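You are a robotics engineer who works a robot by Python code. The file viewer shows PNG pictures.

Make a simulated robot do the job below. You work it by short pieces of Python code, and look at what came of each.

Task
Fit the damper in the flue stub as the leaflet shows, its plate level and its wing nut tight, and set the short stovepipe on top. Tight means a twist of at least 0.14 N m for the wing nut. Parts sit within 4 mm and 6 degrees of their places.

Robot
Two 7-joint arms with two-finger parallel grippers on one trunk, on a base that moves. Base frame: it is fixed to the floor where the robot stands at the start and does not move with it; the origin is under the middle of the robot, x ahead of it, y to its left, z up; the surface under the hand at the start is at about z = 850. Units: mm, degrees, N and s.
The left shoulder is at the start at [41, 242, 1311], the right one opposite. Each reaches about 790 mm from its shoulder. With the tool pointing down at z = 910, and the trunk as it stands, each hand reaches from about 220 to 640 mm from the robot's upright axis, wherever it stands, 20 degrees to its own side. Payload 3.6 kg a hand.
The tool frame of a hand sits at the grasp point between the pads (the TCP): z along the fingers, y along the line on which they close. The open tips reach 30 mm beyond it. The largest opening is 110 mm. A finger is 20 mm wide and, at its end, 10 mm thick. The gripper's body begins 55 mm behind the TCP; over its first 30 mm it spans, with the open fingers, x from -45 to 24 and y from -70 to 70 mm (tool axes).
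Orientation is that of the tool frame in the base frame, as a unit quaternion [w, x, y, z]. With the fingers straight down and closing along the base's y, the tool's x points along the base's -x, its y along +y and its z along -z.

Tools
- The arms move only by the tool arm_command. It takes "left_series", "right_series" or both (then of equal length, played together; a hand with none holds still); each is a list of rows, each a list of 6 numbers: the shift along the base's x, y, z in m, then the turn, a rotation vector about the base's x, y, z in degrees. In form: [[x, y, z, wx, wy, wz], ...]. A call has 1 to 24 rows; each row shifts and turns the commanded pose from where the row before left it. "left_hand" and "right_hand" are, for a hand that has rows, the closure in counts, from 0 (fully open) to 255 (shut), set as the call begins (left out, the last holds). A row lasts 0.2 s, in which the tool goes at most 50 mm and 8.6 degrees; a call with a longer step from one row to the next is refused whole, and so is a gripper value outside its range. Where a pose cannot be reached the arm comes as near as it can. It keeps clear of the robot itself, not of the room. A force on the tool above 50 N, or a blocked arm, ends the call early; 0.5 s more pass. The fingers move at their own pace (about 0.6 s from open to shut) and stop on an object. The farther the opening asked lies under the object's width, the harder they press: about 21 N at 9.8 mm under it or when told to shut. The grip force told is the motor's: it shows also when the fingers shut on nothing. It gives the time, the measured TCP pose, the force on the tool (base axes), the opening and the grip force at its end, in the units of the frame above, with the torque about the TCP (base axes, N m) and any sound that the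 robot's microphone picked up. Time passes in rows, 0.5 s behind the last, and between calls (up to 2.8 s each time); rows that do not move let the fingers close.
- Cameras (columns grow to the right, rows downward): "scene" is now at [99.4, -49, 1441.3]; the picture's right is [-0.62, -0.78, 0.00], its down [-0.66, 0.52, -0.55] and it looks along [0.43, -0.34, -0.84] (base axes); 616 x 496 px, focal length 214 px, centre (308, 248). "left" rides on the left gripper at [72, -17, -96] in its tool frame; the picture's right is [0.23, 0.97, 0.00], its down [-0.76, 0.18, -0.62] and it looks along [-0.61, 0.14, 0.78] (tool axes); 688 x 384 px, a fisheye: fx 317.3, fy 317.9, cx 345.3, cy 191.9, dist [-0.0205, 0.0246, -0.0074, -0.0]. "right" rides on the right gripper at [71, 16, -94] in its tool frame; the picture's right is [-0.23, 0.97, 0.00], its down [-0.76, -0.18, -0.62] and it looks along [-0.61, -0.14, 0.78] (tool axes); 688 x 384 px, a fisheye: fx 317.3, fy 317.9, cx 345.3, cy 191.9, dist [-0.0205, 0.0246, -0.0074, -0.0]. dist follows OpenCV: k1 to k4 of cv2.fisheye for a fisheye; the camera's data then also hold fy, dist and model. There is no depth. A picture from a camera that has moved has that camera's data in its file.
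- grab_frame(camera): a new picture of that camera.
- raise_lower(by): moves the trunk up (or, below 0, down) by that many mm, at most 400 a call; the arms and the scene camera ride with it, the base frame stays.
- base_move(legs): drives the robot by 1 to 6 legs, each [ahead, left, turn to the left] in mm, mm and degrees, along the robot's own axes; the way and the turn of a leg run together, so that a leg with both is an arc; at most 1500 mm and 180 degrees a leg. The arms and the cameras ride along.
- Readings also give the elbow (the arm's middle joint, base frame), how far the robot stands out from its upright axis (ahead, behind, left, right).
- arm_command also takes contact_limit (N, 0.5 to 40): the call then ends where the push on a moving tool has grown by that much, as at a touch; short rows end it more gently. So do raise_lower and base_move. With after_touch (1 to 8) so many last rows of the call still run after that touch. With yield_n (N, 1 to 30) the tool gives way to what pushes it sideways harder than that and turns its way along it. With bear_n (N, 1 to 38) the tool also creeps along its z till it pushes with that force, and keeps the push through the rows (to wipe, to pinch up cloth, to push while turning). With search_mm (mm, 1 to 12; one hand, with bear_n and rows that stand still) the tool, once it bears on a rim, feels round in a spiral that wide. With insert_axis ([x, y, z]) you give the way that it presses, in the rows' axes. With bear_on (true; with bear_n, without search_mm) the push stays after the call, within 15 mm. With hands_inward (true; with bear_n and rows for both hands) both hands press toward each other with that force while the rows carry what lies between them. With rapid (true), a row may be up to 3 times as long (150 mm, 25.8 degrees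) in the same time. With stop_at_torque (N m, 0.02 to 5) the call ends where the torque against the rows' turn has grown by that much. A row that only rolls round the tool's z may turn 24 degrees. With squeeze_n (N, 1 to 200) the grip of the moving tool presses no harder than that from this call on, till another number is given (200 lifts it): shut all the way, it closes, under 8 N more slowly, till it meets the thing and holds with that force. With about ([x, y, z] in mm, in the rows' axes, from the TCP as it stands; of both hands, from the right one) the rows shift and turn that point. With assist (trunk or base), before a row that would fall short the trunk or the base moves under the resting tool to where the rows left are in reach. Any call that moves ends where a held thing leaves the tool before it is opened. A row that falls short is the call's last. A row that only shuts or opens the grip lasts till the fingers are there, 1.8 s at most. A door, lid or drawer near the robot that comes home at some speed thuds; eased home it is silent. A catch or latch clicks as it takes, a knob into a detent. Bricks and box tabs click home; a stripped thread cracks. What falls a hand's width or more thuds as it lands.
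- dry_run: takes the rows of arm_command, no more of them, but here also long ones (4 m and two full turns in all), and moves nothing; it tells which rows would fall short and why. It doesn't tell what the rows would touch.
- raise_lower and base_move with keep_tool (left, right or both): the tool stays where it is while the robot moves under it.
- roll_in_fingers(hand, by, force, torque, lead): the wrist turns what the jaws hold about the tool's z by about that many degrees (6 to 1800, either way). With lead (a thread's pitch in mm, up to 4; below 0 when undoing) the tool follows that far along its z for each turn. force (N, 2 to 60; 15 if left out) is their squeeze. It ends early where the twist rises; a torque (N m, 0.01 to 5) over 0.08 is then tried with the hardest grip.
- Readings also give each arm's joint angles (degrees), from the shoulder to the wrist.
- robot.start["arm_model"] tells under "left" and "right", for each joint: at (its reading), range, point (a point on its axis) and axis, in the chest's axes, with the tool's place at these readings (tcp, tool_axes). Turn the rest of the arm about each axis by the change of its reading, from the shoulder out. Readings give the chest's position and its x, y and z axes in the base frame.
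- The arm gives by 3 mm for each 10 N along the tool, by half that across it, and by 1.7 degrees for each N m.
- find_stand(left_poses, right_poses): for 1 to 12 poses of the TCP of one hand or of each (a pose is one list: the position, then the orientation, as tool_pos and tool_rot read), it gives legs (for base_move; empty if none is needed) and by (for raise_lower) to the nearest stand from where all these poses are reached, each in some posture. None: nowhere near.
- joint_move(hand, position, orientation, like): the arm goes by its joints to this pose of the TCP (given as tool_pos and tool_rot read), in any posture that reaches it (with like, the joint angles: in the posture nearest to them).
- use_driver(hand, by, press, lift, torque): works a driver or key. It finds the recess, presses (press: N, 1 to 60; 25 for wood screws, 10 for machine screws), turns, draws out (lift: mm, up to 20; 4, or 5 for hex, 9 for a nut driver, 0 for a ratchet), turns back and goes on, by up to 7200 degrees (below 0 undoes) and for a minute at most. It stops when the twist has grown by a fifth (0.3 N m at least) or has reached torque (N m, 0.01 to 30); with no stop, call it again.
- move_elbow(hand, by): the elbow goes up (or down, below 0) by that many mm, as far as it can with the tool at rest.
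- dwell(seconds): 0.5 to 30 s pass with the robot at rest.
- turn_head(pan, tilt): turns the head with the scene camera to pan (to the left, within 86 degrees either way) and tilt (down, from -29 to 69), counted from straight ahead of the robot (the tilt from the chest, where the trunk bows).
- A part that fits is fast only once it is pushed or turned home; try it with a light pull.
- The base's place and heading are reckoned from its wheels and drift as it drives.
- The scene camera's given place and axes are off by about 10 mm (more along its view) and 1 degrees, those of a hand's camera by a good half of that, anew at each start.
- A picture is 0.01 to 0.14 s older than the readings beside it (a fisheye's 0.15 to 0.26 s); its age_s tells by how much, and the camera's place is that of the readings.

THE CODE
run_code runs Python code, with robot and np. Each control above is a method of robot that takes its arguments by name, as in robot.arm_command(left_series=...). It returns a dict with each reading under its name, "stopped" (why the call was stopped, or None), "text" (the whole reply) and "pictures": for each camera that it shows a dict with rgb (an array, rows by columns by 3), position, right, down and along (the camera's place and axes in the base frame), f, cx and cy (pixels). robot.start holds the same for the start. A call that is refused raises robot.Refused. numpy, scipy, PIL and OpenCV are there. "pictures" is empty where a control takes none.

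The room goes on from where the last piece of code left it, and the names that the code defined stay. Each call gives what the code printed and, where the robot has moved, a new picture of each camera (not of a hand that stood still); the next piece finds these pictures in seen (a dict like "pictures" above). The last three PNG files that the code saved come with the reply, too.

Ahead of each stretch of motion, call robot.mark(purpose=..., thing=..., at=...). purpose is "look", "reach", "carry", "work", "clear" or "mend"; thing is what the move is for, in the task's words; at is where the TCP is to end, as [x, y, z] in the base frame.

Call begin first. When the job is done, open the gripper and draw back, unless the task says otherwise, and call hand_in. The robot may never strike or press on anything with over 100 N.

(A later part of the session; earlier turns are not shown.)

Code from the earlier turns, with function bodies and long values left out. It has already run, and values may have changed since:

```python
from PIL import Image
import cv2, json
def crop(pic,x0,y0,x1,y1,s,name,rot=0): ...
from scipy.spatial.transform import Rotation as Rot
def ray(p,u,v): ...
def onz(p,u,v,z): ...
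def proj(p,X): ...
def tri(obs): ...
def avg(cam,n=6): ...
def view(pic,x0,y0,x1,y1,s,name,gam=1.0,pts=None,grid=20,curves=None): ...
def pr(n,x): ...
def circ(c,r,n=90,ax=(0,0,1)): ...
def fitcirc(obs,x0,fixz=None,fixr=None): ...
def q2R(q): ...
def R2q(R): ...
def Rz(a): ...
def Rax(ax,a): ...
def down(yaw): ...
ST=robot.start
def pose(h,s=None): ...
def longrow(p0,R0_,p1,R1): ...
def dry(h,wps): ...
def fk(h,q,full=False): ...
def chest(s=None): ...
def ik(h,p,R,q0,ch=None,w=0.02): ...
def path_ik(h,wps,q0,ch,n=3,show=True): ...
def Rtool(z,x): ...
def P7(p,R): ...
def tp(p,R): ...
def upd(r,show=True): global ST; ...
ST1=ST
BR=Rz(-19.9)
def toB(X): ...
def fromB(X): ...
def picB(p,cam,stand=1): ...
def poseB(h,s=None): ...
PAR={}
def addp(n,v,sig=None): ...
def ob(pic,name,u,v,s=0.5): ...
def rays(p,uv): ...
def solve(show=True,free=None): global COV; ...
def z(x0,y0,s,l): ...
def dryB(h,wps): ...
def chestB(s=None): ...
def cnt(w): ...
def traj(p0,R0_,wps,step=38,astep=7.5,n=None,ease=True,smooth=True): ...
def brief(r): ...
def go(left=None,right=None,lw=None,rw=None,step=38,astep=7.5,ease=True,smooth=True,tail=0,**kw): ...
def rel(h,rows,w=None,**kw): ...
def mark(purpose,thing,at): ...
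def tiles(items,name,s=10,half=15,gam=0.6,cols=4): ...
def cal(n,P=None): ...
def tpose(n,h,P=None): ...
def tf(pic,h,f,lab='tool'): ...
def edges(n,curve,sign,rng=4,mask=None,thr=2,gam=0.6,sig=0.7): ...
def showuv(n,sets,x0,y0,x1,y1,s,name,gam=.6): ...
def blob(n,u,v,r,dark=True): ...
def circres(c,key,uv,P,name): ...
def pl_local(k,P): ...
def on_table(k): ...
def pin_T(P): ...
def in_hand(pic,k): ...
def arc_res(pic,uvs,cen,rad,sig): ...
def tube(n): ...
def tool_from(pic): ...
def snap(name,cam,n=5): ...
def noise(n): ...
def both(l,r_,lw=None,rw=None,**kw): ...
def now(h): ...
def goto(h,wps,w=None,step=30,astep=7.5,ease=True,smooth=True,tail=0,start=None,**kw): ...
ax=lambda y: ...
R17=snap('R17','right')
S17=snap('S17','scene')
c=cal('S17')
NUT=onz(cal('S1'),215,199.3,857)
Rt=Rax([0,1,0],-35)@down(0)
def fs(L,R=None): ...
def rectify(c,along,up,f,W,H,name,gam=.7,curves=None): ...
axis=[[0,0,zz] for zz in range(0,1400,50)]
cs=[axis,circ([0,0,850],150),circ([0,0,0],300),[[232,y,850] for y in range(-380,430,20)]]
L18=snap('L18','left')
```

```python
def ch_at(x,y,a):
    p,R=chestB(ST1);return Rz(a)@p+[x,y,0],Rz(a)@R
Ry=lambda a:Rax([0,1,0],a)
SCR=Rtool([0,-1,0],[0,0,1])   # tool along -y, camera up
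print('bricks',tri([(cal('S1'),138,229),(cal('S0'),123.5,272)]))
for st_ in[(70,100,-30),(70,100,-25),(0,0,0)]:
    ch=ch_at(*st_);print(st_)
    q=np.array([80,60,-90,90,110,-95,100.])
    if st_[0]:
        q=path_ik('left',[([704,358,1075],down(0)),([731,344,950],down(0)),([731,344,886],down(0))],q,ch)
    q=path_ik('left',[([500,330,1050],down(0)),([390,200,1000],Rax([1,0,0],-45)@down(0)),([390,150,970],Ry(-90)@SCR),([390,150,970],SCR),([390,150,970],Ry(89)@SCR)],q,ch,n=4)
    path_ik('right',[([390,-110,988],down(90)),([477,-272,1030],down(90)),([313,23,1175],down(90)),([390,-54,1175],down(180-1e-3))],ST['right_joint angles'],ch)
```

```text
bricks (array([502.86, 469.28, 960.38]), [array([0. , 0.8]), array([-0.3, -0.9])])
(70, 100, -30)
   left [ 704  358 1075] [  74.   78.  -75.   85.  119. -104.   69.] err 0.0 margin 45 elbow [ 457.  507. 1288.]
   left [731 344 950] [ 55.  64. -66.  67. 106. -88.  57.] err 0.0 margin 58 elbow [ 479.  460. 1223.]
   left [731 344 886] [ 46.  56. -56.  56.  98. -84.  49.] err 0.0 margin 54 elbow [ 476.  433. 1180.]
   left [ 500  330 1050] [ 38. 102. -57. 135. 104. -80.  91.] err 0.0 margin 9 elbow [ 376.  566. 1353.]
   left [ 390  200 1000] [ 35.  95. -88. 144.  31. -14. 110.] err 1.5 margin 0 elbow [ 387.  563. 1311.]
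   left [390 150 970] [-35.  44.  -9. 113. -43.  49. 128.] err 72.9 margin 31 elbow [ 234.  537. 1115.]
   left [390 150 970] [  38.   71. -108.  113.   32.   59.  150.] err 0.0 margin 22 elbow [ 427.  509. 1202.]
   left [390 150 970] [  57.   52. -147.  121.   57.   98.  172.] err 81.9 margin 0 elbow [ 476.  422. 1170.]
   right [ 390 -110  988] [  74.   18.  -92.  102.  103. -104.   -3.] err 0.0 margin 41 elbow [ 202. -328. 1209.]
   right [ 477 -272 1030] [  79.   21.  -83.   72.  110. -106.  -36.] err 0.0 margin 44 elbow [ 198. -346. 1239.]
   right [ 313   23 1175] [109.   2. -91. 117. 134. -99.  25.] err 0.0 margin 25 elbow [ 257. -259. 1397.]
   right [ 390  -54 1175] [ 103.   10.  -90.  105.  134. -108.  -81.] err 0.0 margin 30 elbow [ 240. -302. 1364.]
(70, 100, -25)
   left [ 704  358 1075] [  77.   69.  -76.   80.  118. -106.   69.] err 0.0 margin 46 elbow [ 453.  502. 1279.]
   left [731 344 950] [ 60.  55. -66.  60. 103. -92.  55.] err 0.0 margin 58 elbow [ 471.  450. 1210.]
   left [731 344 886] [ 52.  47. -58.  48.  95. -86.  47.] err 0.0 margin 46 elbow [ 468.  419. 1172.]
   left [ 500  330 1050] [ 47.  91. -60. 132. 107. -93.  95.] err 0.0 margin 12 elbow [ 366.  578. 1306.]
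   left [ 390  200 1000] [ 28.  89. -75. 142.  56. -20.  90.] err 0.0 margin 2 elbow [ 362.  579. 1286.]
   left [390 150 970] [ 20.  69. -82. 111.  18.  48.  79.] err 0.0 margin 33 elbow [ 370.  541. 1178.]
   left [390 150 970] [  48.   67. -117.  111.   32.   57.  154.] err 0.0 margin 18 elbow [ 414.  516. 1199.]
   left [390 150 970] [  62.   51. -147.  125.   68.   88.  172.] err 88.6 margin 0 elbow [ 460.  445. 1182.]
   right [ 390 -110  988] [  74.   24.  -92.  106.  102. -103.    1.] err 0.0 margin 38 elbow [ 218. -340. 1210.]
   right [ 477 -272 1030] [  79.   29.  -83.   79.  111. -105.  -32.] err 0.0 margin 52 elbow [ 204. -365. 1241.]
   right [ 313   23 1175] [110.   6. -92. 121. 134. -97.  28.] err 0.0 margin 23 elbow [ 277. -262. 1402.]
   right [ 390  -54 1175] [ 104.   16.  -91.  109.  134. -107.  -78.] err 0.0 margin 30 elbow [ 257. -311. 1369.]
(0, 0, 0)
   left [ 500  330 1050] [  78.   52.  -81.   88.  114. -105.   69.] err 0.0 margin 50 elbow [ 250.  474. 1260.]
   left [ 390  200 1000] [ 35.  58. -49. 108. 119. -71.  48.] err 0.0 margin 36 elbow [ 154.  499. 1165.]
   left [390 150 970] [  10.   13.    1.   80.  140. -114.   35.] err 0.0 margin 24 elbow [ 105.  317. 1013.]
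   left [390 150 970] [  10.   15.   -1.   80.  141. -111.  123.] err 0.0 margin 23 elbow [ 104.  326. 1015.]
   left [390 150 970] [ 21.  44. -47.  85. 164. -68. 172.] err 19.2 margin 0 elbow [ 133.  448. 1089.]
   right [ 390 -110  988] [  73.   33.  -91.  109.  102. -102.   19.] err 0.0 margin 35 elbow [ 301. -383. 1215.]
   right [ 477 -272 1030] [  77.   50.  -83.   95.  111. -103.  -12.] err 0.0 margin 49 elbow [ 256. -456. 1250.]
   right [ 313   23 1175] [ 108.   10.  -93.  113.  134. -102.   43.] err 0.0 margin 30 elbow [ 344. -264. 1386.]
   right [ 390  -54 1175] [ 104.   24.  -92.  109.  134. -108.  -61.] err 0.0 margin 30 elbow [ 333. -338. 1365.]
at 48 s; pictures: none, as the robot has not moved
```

```python
mark('reach','wing nut',[731,344,886])
pl,Rl=now('left')
rows=traj(pl,Rl,[([395,250,1105],down(-40)),([420,540,1080],down(28))],step=42,astep=8.2)
r=upd(robot.arm_command(left_series=rows,right_series=[[0.]*6]*len(rows),right_hand=cnt(56)),False);brief(r)
r=upd(robot.base_move(legs=[[42,116,-28]],keep_tool='right'),False);brief(r);print(r['robot x, y, heading'],r['stands out'])
```

```text
t 52.3 stopped: None
left p [ 420.9  540.1 1081.8] x [-0.884, -0.467, -0.0] z [-0.002, 0.005, -1.0] F [-0.5  0.7  0.4] M [-0.02  0.    0.02] w 39.7 g 0.0 q [  99.   78. -104.   85.  122.  -99.   65.]
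right p [ 389.4 -109.4  988.7] x [-0.005, -1.0, 0.0] z [-0.003, -0.0, -1.0] F [ 0.2 -0.2 -0.7] M [ 0.01 -0.01  0.01] w 56.2 g 0.2 q [ 80.  32. -99. 109. 103. -95.  18.]
  > left joints allow a turn about the tool's z of: [240.0, -110.0]
  > right joints allow a turn about the tool's z of: [160.0, -190.0]
t 56.9 stopped: None
left p [ 694.5  370.5 1082. ] x [-1.0, 0.021, -0.001] z [0.001, 0.004, -1.0] F [ 0.3 -0.4  0.1] M [0.05 0.05 0.02] w 39.7 g 0.0 q [  99.   78. -104.   85.  122.  -99.   65.]
right p [ 385.  -114.4  988.2] x [-0.02, -1.0, -0.004] z [-0.002, 0.004, -1.0] F [0.8 0.3 0.1] M [0.01 0.03 0.01] w 56.2 g 0.1 q [ 79.  19. -97. 102. 104. -98.  -3.]
[48.3, -53.2, -48.8] [480.0, 310.0, 610.0, 375.0]
at 57 s; pictures: scene, right, left
```

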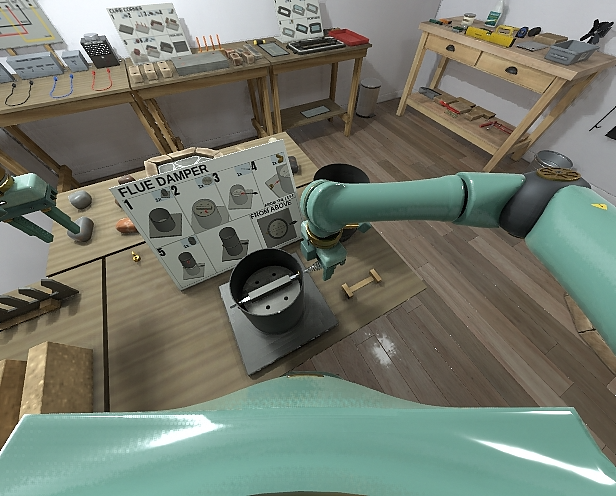

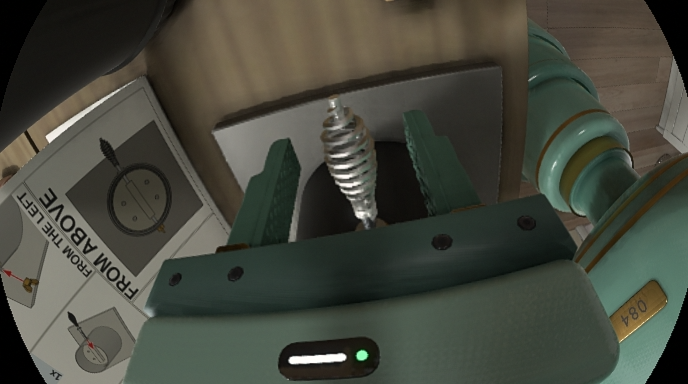

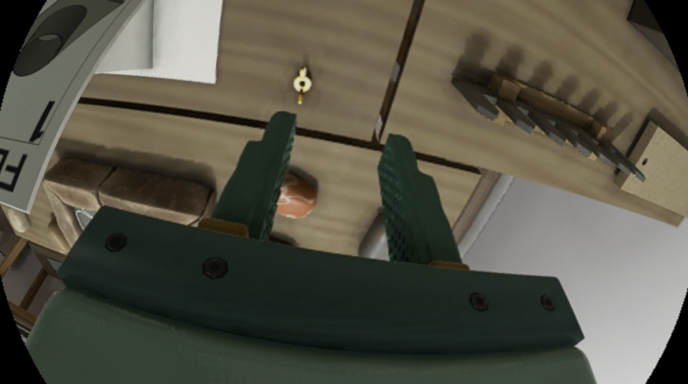

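```python
STAND=2
L19=snap('L19','left');S19=snap('S19','scene');R19=snap('R19','right')
view(L19,275,55,330,115,16,'a.png',0.7,grid=5)
view(S19,115,235,160,275,20,'b.png',0.8,grid=5)
print(onz(L19,302.5,84,860),tri([(L19,302.5,84),(S19,136.5,257.5)]),tpose('L19','left')[0])
```

```text
[737.42 336.93 860.  ] (array([741.09, 336.14, 849.94]), [array([-0.1,  0.1]), array([-0.,  0.])]) [ 694.53  369.35 1081.12]
at 57 s; pictures: a.png, b.png
```

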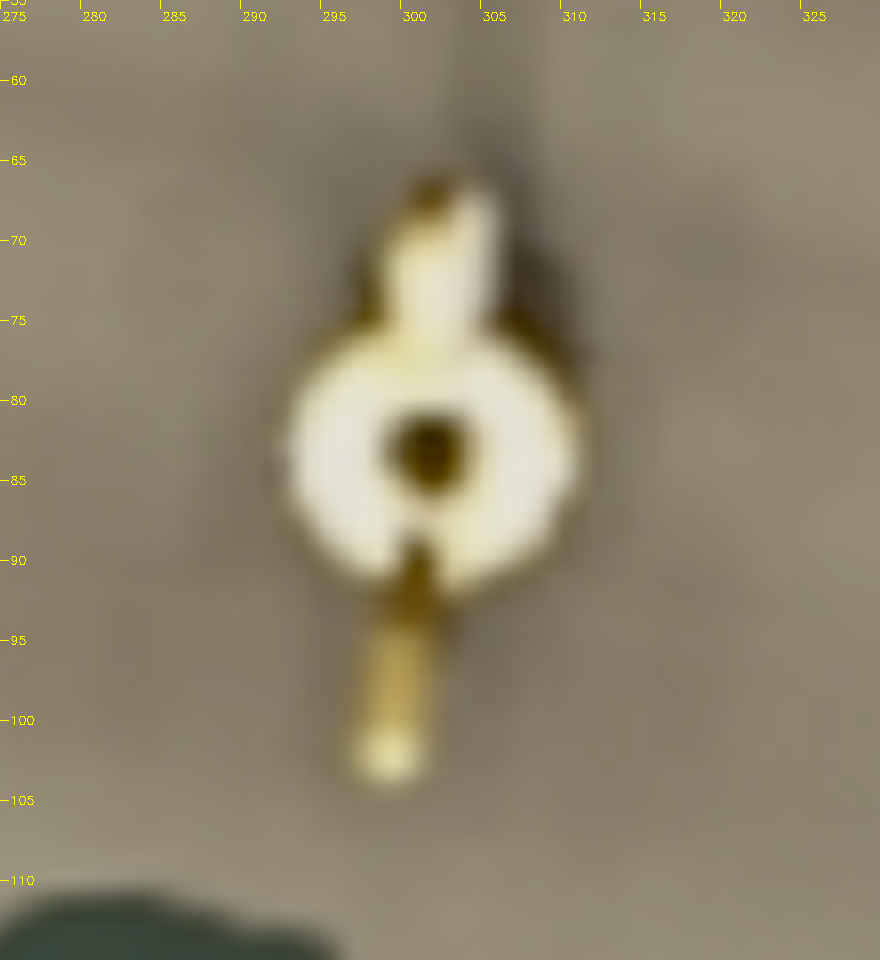

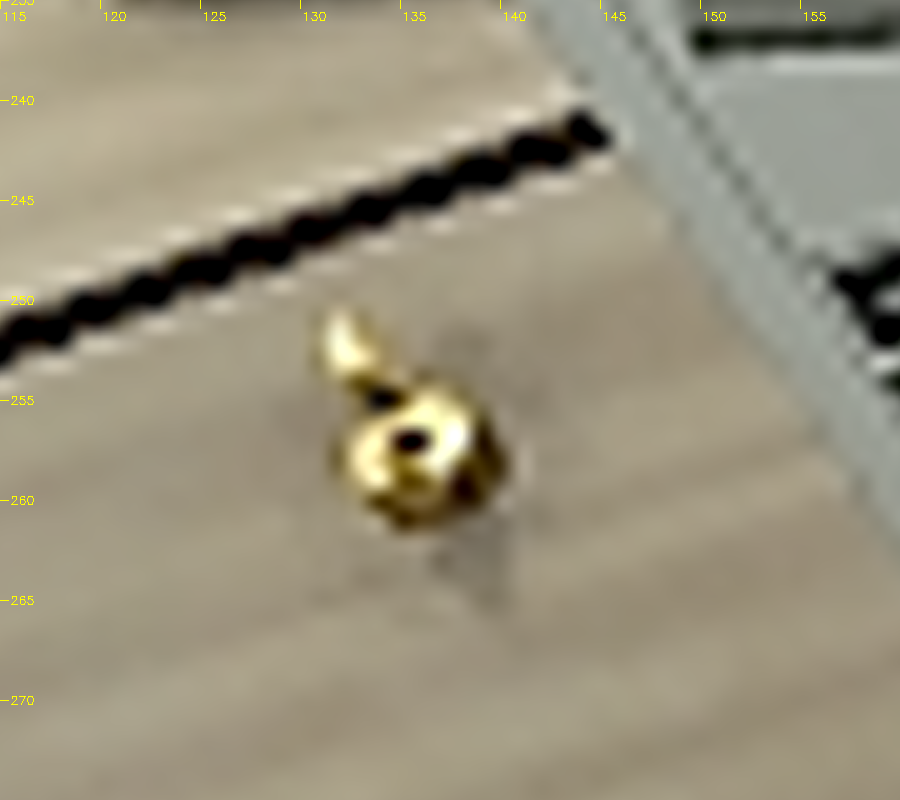

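```python
a,b=onz(L19,302.7,68.5,870),onz(L19,299.3,102,870);wy=np.degrees(np.arctan2(*(b-a)[1::-1]));print(a,b,wy)
nc=onz(L19,301.9,83.3,860);print(nc)
r=goto('left',[([728,345,990],down(wy)),([nc[0],nc[1],922],down(wy))],step=32,w=34)
L20=snap('L20','left');S20=snap('S20','scene');print(tpose('L20','left')[0])
view(L20,290,50,390,170,8,'a.png',0.7,grid=10,pts=[nc])
view(S20,105,215,175,275,14,'b.png',0.8,grid=5)
```

```text
[717.57 335.24 870.  ] [754.09 337.28 870.  ] 3.196453128099484
[736.76 336.19 860.  ]
t 58.6 stopped: None
left p [737.8 336.1 921.6] x [-0.999, -0.05, -0.001] z [0.001, -0.004, -1.0] F [-0.1  0.1 -1.1] M [ 0.04  0.01 -0.02] w 33.9 g 0.2 q [  76.   58. -103.   58.  118.  -73.   51.]
right p [ 385.3 -114.6  988.1] x [-0.02, -1.0, -0.004] z [-0.002, 0.004, -1.0] F [-0.9 -0.2 -0.5] M [0.02 0.02 0.02] w 56.2 g 0.2 q [ 79.  19. -97. 103. 104. -97.  -3.]
  > left joints allow a turn about the tool's z of: [220.0, -130.0]
[738.   336.18 920.65]
at 59 s; pictures: scene, left, a.png, b.png
```

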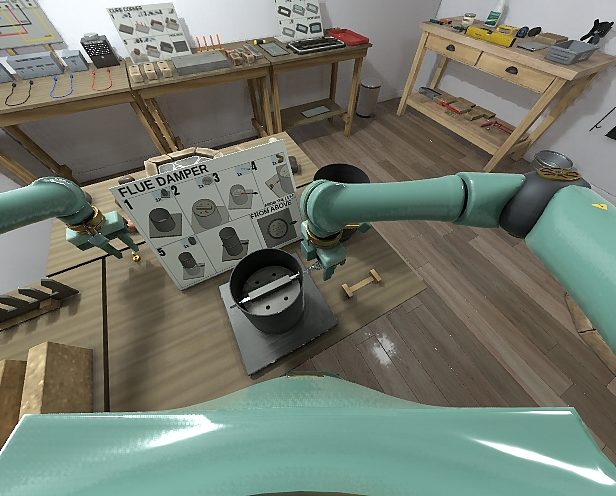

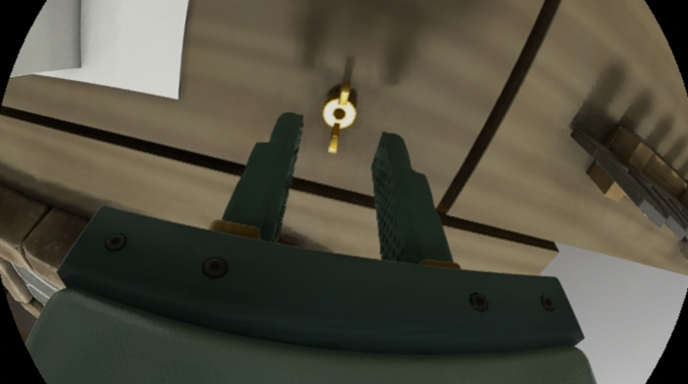

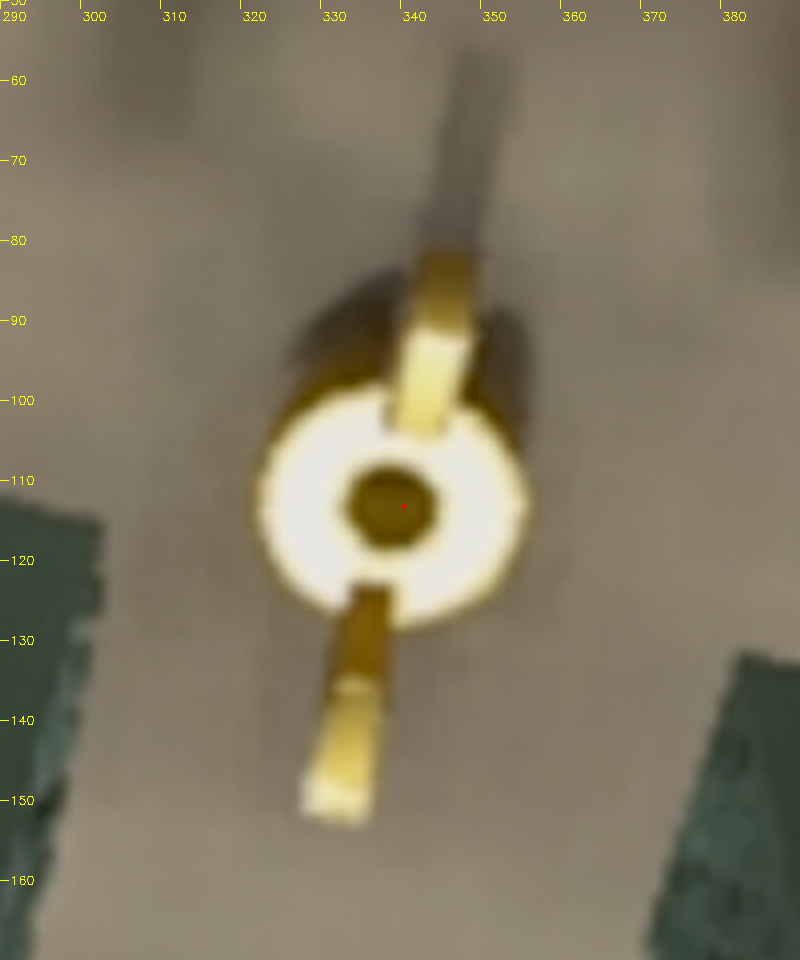

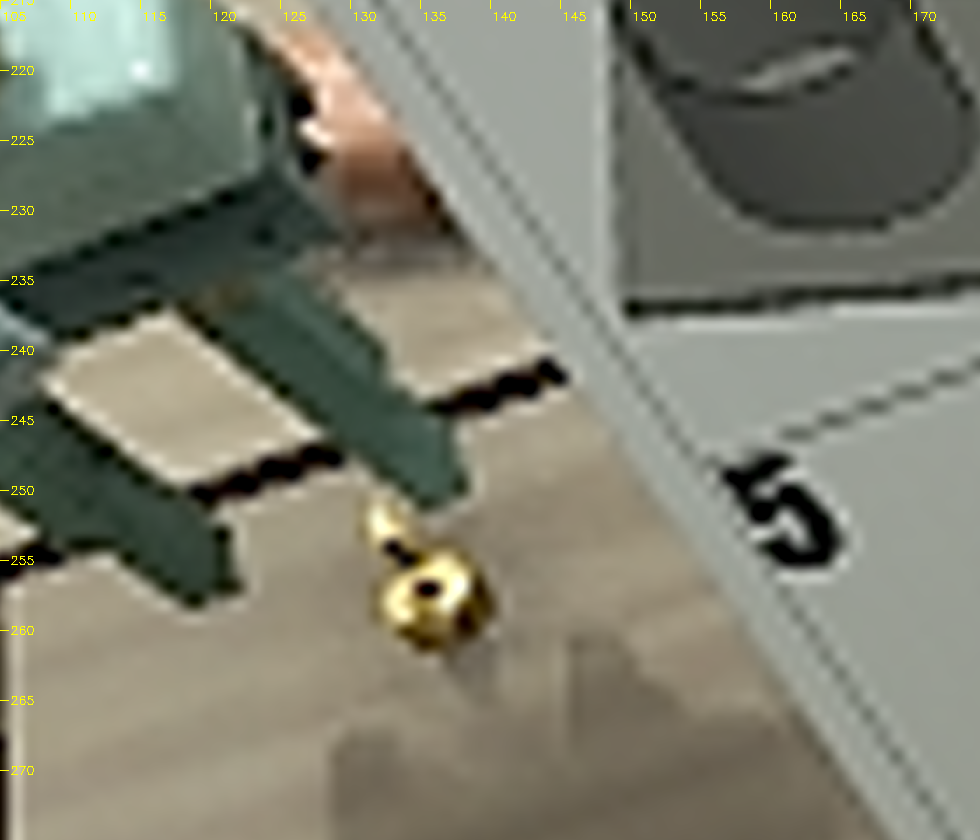

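```python
c=L20;o=c['position'];print(o)
for zt in(849,850,851):
    e=onz(c,343.5,83.6,zt);print('table',zt,'near foot',e)
    for zz in(858,860,862,864):
        m=onz(c,339,113.3,zz);rr=np.linalg.norm(onz(c,355.6,116,zz)-onz(c,322.4,110,zz))/2;print('   ',zz,m,'r',round(rr,2),'foot r',round(np.linalg.norm((m-e)[:2]),1))
print(tri([(c,339,113.3),(L19,301.9,83.3),(S19,135.6,257)]))
m=onz(c,339,113.3,861)
def sl(u,v): d=ray(c,u,v);return np.hypot(d[0],d[1])/-d[2]
D=np.linalg.norm((m-o)[:2])
for vn in[(346,81.5),(344.7,91.5),(342.3,104)]:
    for vf in[(336.3,123),(334.6,135),(332.3,147.5),(331.8,153)]:
        a,b=sl(*vn),sl(*vf);hh=2*D/(a+b);print(vn[1],vf[1],'z %.1f r %.1f'%(o[2]-hh,hh*(b-a)/2))
a,b=onz(c,344.7,91.5,875),onz(c,331.8,152,875);print(a,b,np.degrees(np.arctan2(*(b-a)[1::-1])),np.linalg.norm(onz(c,340.5,92,875)-onz(c,349,93.5,875)))
print(tri([(c,332,150),(L19,299.3,102),(S19,132.2,252)]))
```

```text
[ 670.84  320.5  1015.36]
table 849 near foot [723.74 334.08 849.  ]
    858 [737.83 335.63 858.  ] r 9.07 foot r 14.2
    860 [736.98 335.44 860.  ] r 8.95 foot r 13.3
    862 [736.13 335.24 862.  ] r 8.84 foot r 12.4
    864 [735.28 335.05 864.  ] r 8.72 foot r 11.6
table 850 near foot [723.42 334.   850.  ]
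    858 [737.83 335.63 858.  ] r 9.07 foot r 14.5
    860 [736.98 335.44 860.  ] r 8.95 foot r 13.6
    862 [736.13 335.24 862.  ] r 8.84 foot r 12.8
    864 [735.28 335.05 864.  ] r 8.72 foot r 11.9
table 851 near foot [723.11 333.91 851.  ]
    858 [737.83 335.63 858.  ] r 9.07 foot r 14.8
    860 [736.98 335.44 860.  ] r 8.95 foot r 14.0
    862 [736.13 335.24 862.  ] r 8.84 foot r 13.1
    864 [735.28 335.05 864.  ] r 8.72 foot r 12.2
(array([738.69, 335.69, 855.69]), [array([-0.2, -0.3]), array([-0.2,  0.3]), array([-0.1,  0.1])])
81.5 123 z 845.8 r 13.0
81.5 135 z 855.4 r 16.0
81.5 147.5 z 864.6 r 19.0
81.5 153 z 868.5 r 20.2
91.5 123 z 853.0 r 9.6
91.5 135 z 861.8 r 12.7
91.5 147.5 z 870.4 r 15.7
91.5 153 z 873.9 r 17.0
104 123 z 861.4 r 5.6
104 135 z 869.4 r 8.8
104 147.5 z 877.1 r 11.9
104 153 z 880.3 r 13.2
[719.09 333.56 875.  ] [752.46 336.17 875.  ] 4.484104341079294 4.0097044105747885
(array([756.08, 337.35, 864.98]), [array([ 0.9, -1.3]), array([ 0.4, -0. ]), array([ 0.1, -0.4])])
at 59 s; pictures: none, as the robot has not moved
```

```python
r=rel('left',[[-1.2,-0.9,-16,0,0,0.9],[0,0,-14]]+[[0,0,-2]]*8+[[0,0,2.5]],contact_limit=2.5,after_touch=1)
L21=snap('L21','left');print(tpose('L21','left')[0])
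view(L21,280,80,400,210,8,'a.png',0.7,grid=10,pts=[[736.5,335.3,861]])
```

```text
t 62.5 stopped: None
left p [738.4 334.5 883.6] x [-0.998, -0.07, -0.0] z [0.0, -0.002, -1.0] F [0.7 0.1 0.5] M [-0.    0.03 -0.02] w 33.9 g 0.0 q [  72.   53. -104.   50.  120.  -67.   46.]
right p [ 385.3 -114.6  988.1] x [-0.02, -1.0, -0.004] z [-0.002, 0.004, -1.0] F [ 0.4 -0.2  0.5] M [ 0.01  0.   -0.01] w 56.2 g 0.0 q [ 79.  19. -97. 102. 104. -97.  -3.]
  > left joints allow a turn about the tool's z of: [220.0, -130.0]
  > a touch in row 10; it went on from row 11
[736.75 334.63 882.27]
at 63 s; pictures: scene, left, a.png
```

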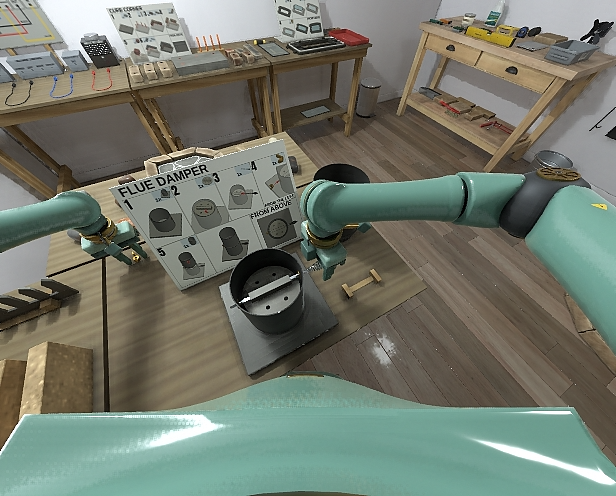

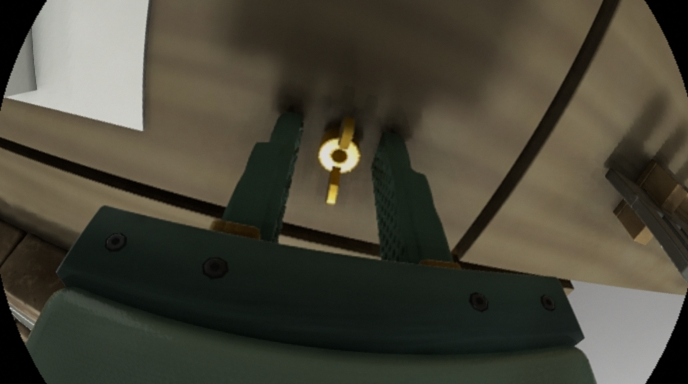

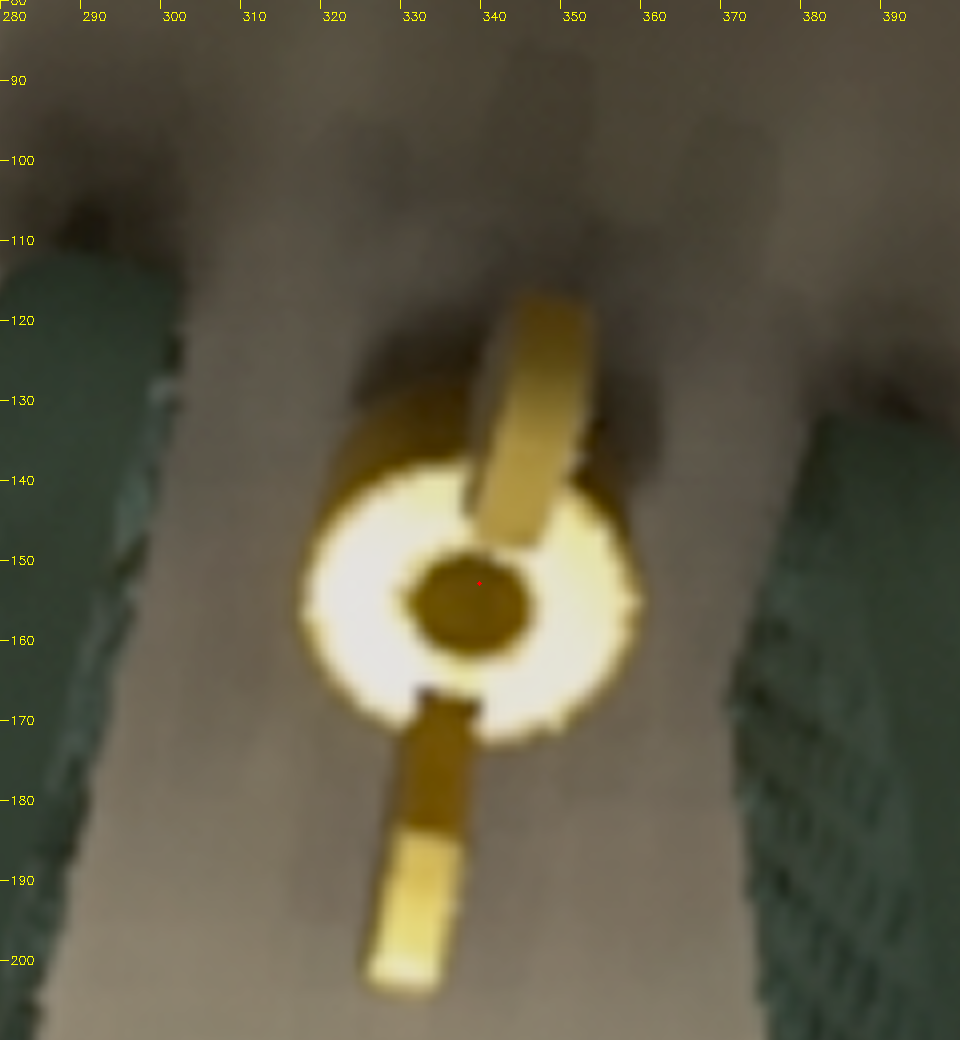

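```python
p,R=tpose('L21','left');m=onz(L21,338.8,155.5,860);print(m,R.T@(m-p),onz(L21,343,128,850))
d=m-p
r=rel('left',[[d[0],d[1],0]])
r=rel('left',[[0,0,0],[0,0,0]],w=0)
L22=snap('L22','left')
mark('carry','wing nut to the rod\'s threaded end',[390,160,970.6])
r=rel('left',[[0,0,8],[-2,2,25],[-8,6,40],[-14,10,40],[-16,10,36],[-12,6,20]])
L23=snap('L23','left')
view(L22,280,80,400,210,7,'a.png',0.7,grid=10);view(L23,280,80,400,210,7,'b.png',0.7,grid=10)
```

```text
[738.48 335.4  860.  ] [-1.81  0.69 22.27] [730.06 334.67 850.  ]
t 63.0 stopped: None
left p [737.7 336.  882.3] x [-0.998, -0.07, -0.0] z [0.0, -0.002, -1.0] F [ 1.  -0.3 -0.3] M [-0.    0.01  0.  ] w 33.9 g 0.1 q [  72.   53. -104.   49.  120.  -67.   46.]
right p [ 385.3 -114.6  988. ] x [-0.02, -1.0, -0.004] z [-0.002, 0.004, -1.0] F [0.1 0.4 0.1] M [-0.01 -0.01  0.02] w 56.2 g 0.0 q [ 79.  19. -97. 102. 104. -97.  -3.]
  > left joints allow a turn about the tool's z of: [220.0, -130.0]
t 63.8 stopped: None
left p [738.3 336.1 881.1] x [-0.998, -0.07, -0.0] z [0.0, -0.002, -1.0] F [-0.8 -0.6  0.5] M [-0.02  0.02  0.02] w 17.3 g 21.6 q [  71.   53. -104.   49.  120.  -68.   45.]
right p [ 385.3 -114.6  988. ] x [-0.02, -1.0, -0.004] z [-0.002, 0.004, -1.0] F [ 0.6 -0.2  0.4] M [ 0.02 -0.02  0.06] w 56.2 g 0.1 q [ 79.  19. -97. 102. 104. -97.  -3.]
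  > left joints allow a turn about the tool's z of: [220.0, -130.0]
t 65.5 stopped: None
left p [ 686.2  370.8 1050.3] x [-0.998, -0.07, -0.0] z [0.0, -0.002, -1.0] F [-0.1 -0.   0.7] M [ 0.    0.02 -0.03] w 17.3 g 21.0 q [  92.   79. -101.   87.  118.  -93.   69.]
right p [ 385.3 -114.6  987.9] x [-0.02, -1.0, -0.007] z [-0.003, 0.007, -1.0] F [ 0.  -0.3 -0.8] M [-0.03 -0.   -0.06] w 56.2 g 0.1 q [ 79.  19. -97. 102. 104. -97.  -3.]
  > left joints allow a turn about the tool's z of: [240.0, -100.0]
at 65 s; pictures: scene, left, a.png, b.png
```

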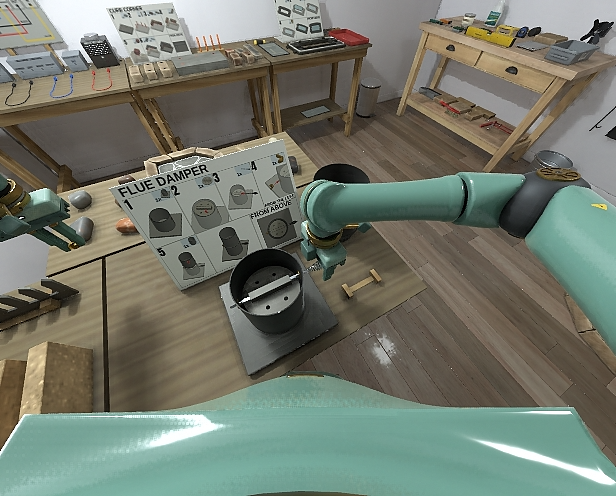

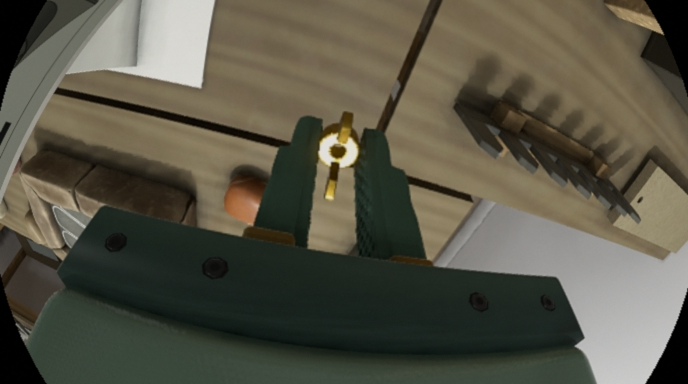

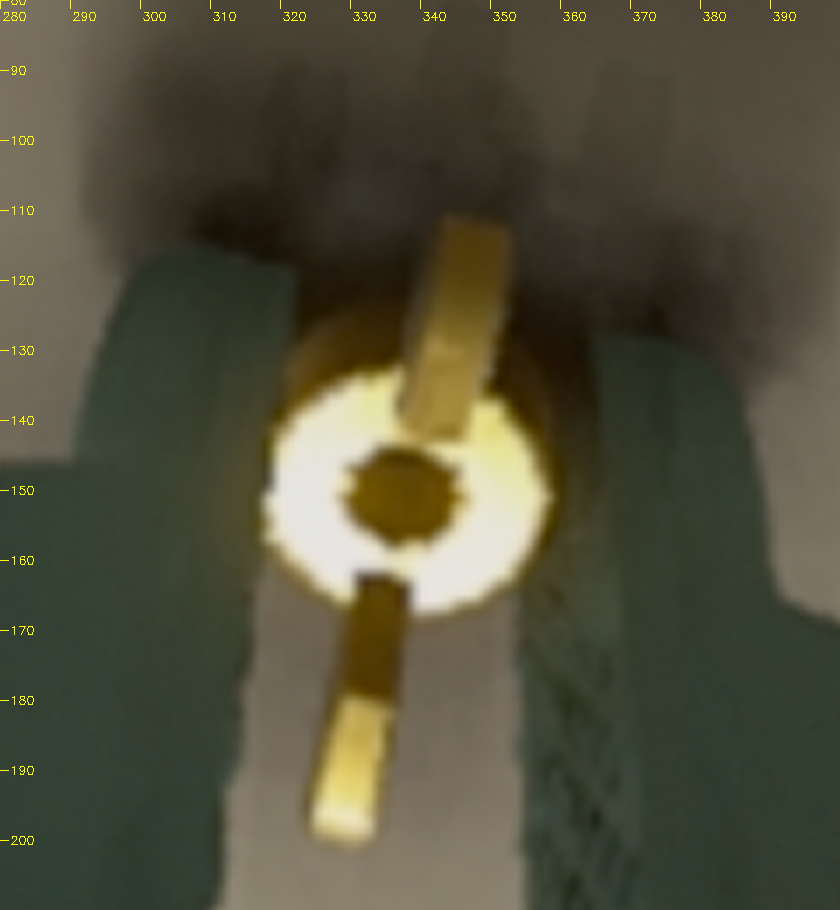

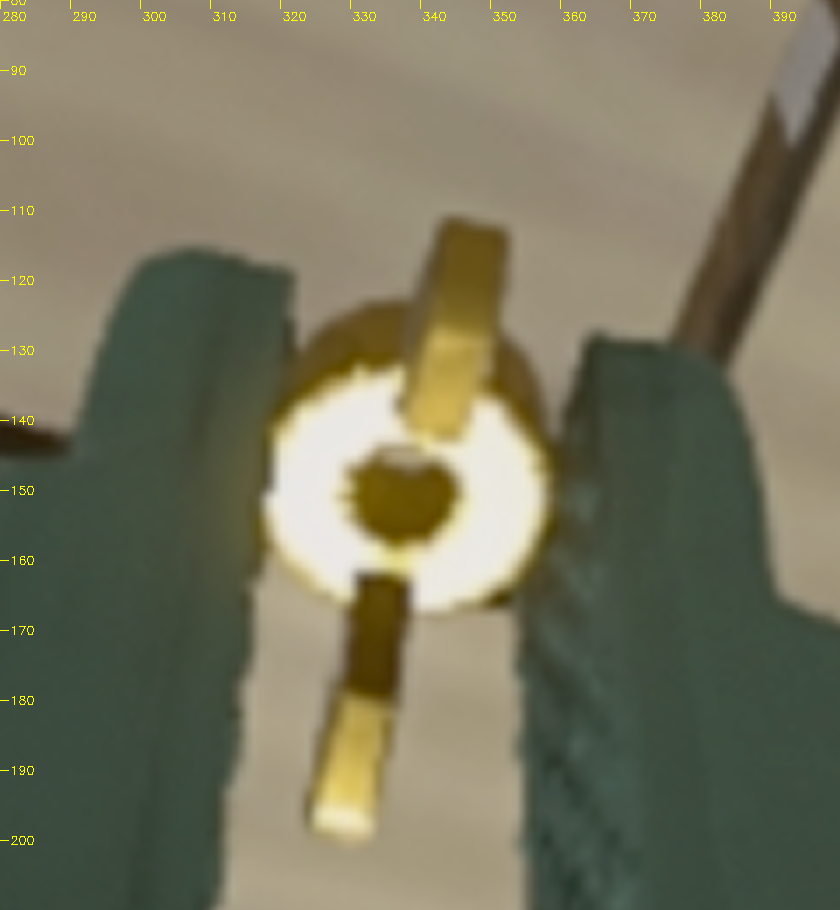

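```python
r=upd(robot.base_move(legs=[[-42,-116,28]],keep_tool='right'),False);brief(r);print(r['robot x, y, heading'])
STAND=3
S24=snap('S24','scene');R24=snap('R24','right')
view(S24,235,215,455,335,6,'a.png',0.7,pts=[PAR[k] for k in('FL','FR','NL','NR')]+[[391,118,970.6]],curves=[circ(PAR['stub'][:3],PAR['stub'][3])])
view(R24,200,40,520,235,4,'b.png',0.7,pts=[PAR[k] for k in('FR','NR')])
view(R17,200,40,520,235,4,'c.png',0.7,pts=[PAR[k] for k in('FR','NR')])
```

```text
t 70.1 stopped: None
left p [ 412.8  536.4 1050. ] x [-0.84, -0.543, 0.002] z [-0.001, -0.003, -1.0] F [0.3 0.6 0. ] M [ 0.02  0.01 -0.01] w 17.3 g 21.3 q [  92.   79. -101.   87.  118.  -93.   69.]
right p [ 387.7 -109.8  987.1] x [-0.001, -1.0, -0.006] z [-0.005, 0.006, -1.0] F [ 0.1  0.4 -0.3] M [ 0.01  0.03 -0.02] w 56.2 g 0.0 q [ 80.  33. -99. 109. 103. -94.  17.]
[-51.2, -125.2, -20.0]
at 70 s; pictures: scene, right, left, a.png, b.png, c.png
```

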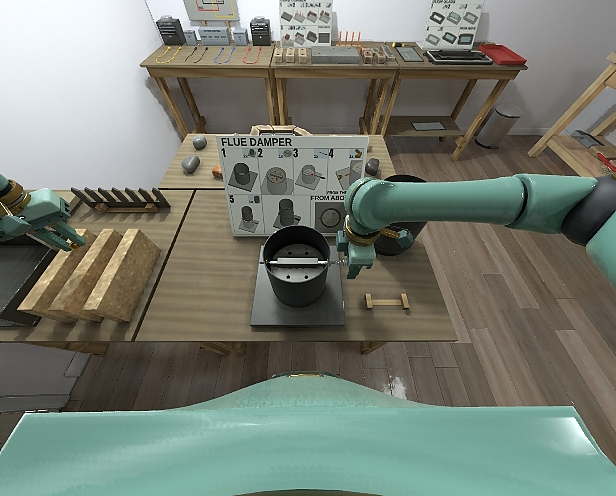

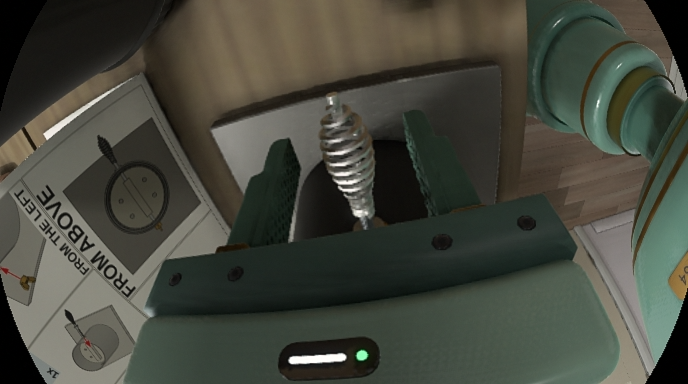

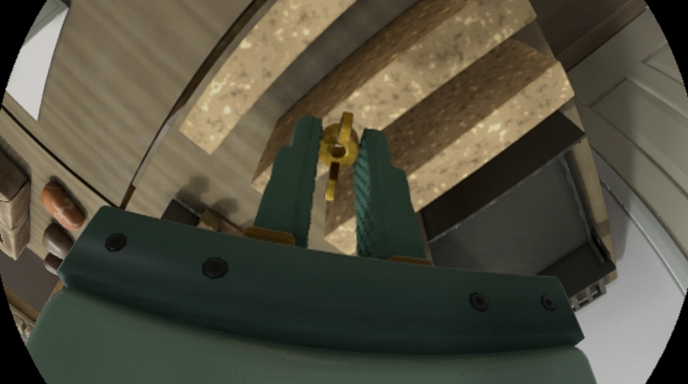

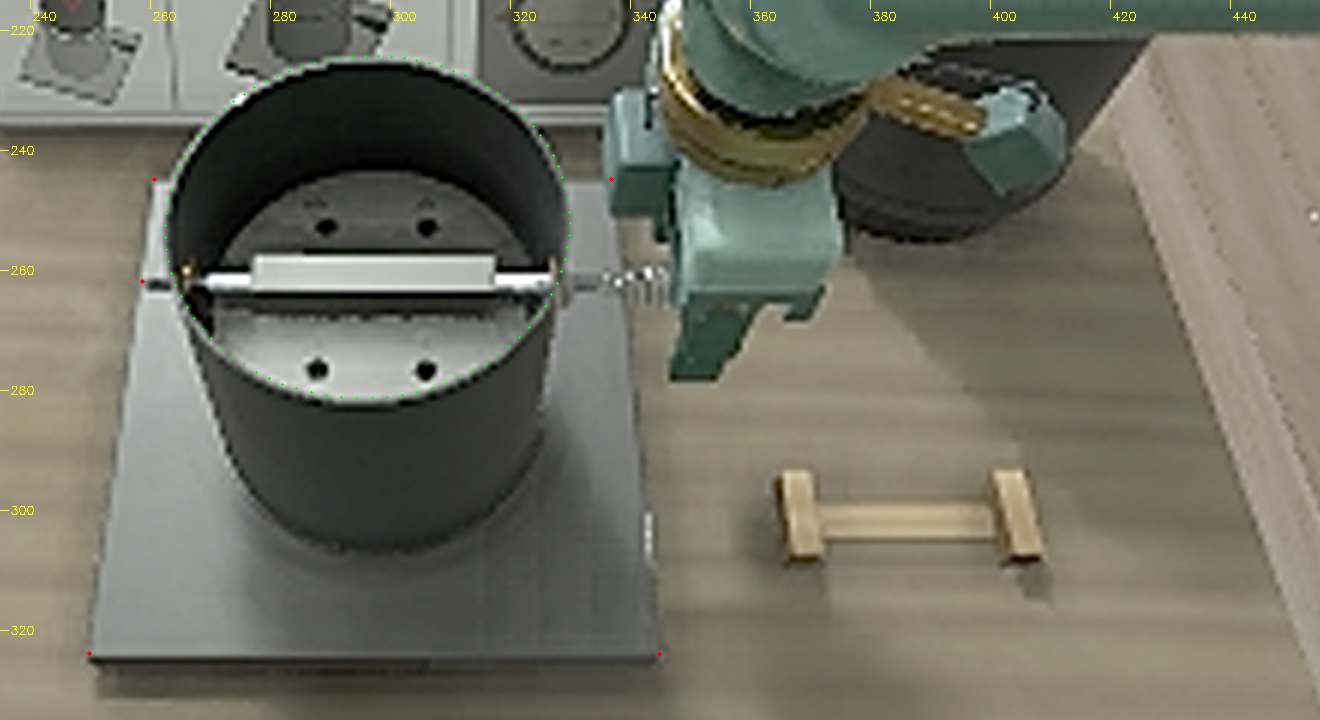

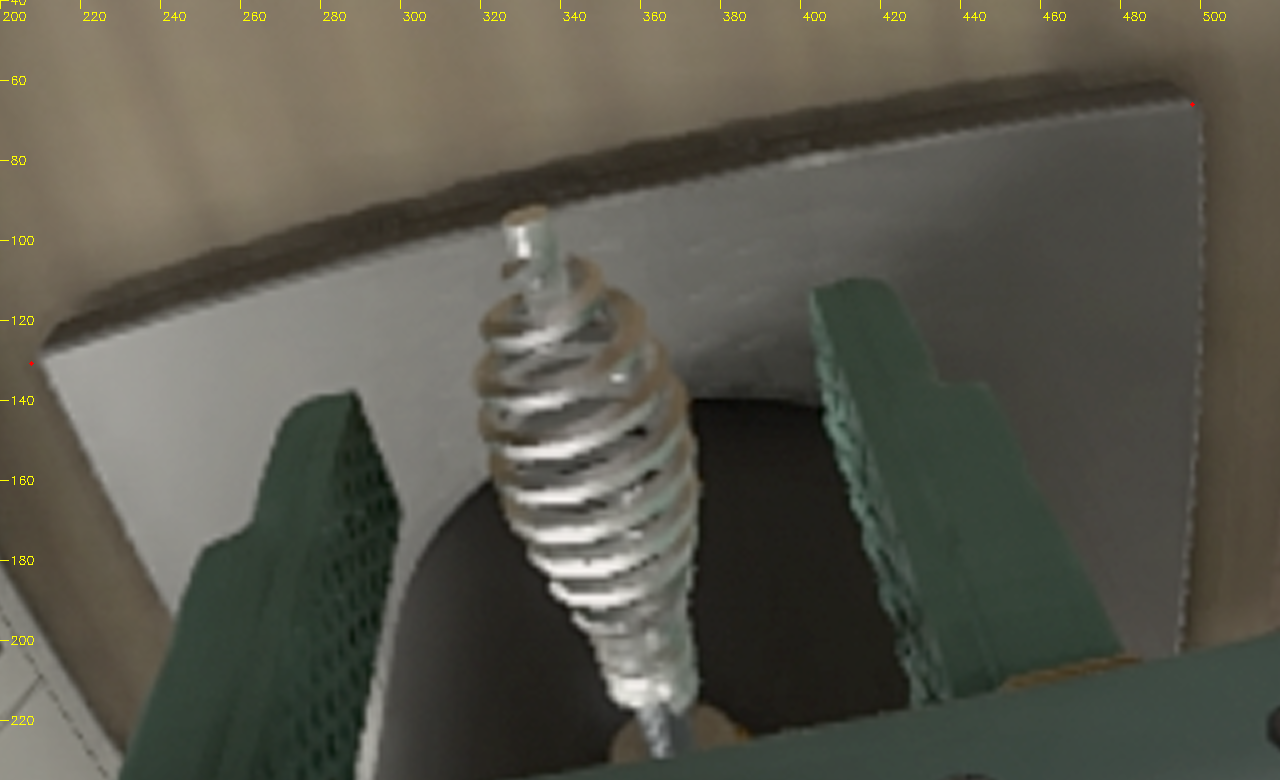

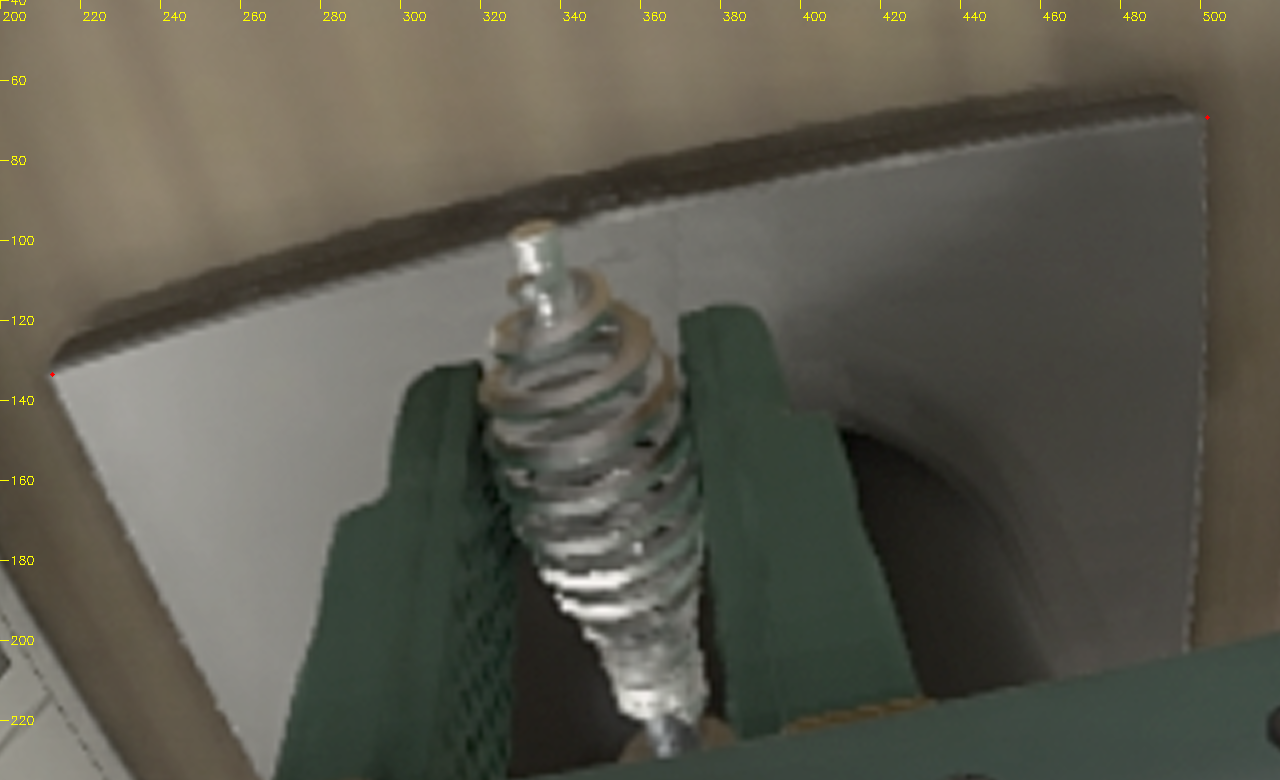

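```python
def scr(phi): return Ry(phi)@SCR   # phi: camera's angle from up toward ahead
p0,R0_=now('left');print(p0)
Rs=scr(40);print(np.degrees(Rot.from_matrix(Rs@R0_.T).magnitude()))
for ph in(40,0):
    r=dryB('left',[([400,330,1060],Rot.from_rotvec(0.5*Rot.from_matrix(scr(ph)@R0_.T).as_rotvec()).as_matrix()@R0_),([389,220,985],scr(ph)),([389,150,970.6],scr(ph)),([389,150,970.6],scr(ph-90)),([389,150,970.6],scr(ph-180))])
cp,cR=chestB();q0=np.array(ST['left_joint angles'])
for like in([10,15,-1,80,141,-111,160],[25,35,-35,90,140,-85,160]):
    q1,e,m=ik('left',[389,200,985],scr(35),np.array(like,float),chestB());print(q1,e,m)
    for t in np.linspace(0,1,7):
        p,R,pts=fk('left',q0+(q1-q0)*t,True);print(round(t,2),cR@p+cp,(cR@R)[:,2],'wrist',cR@pts[5]+cp,'elbow',cR@pts[3]+cp)
```

```text
[ 411.88  536.54 1050.34]
124.18598620919319
left every row is in reach
left every row is in reach
[  11.04   29.06   -9.77   80.    153.11 -104.37  151.87] 0.006859193900573616 10.88516164621538
0.0 [ 411.48  536.94 1051.7 ] [-0. -0. -1.] wrist [ 411.63  537.44 1241.72] elbow [ 128.54  547.34 1301.56]
0.17 [ 443.03  453.16 1038.62] [-0.03 -0.16 -0.99] wrist [ 448.84  484.43 1225.96] elbow [ 167.86  531.2  1277.72]
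0.33 [ 453.47  363.98 1020.61] [-0.09 -0.37 -0.92] wrist [ 470.93  435.02 1195.99] elbow [ 194.34  509.92 1237.26]
0.5 [ 446.51  283.67 1007.22] [-0.16 -0.6  -0.78] wrist [ 477.23  397.61 1156.17] elbow [ 202.74  484.69 1186.02]
0.67 [ 430.41  224.76 1001.04] [-0.2  -0.8  -0.56] wrist [ 467.86  377.46 1107.77] elbow [ 190.32  456.49 1131.13]
0.83 [411.55 195.85 996.79] [-0.15 -0.95 -0.28] wrist [ 440.49  375.88 1050.32] elbow [ 156.91  426.05 1080.05]
1.0 [389.   199.99 985.06] [ 0. -1. -0.] wrist [389.06 390.02 985.05] elbow [ 104.82  393.78 1039.87]
[  11.26   30.12  -11.25   80.    153.82 -103.    150.63] 0.007078585504791946 10.176627784766907
0.0 [ 411.48  536.94 1051.7 ] [-0. -0. -1.] wrist [ 411.63  537.44 1241.72] elbow [ 128.54  547.34 1301.56]
0.17 [ 441.97  454.   1037.82] [-0.03 -0.17 -0.99] wrist [ 447.93  485.68 1225.09] elbow [ 167.   531.6 1277.9]
0.33 [ 451.91  365.74 1019.34] [-0.09 -0.38 -0.92] wrist [ 469.54  437.28 1194.49] elbow [ 192.95  510.93 1237.99]
0.5 [ 444.92  285.91 1005.61] [-0.16 -0.6  -0.78] wrist [ 475.63  400.25 1154.25] elbow [ 201.26  486.44 1187.47]
0.67 [428.99 226.79 999.36] [-0.2  -0.8  -0.56] wrist [ 466.26  379.7  1105.85] elbow [ 189.19  459.07 1133.25]
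0.83 [410.56 197.01 995.58] [-0.15 -0.95 -0.28] wrist [ 439.27  377.09 1049.03] elbow [ 156.53  429.53 1082.62]
1.0 [389.   199.99 985.06] [ 0. -1. -0.] wrist [389.06 390.02 985.05] elbow [ 105.43  398.21 1042.49]
at 70 s; pictures: scene
```

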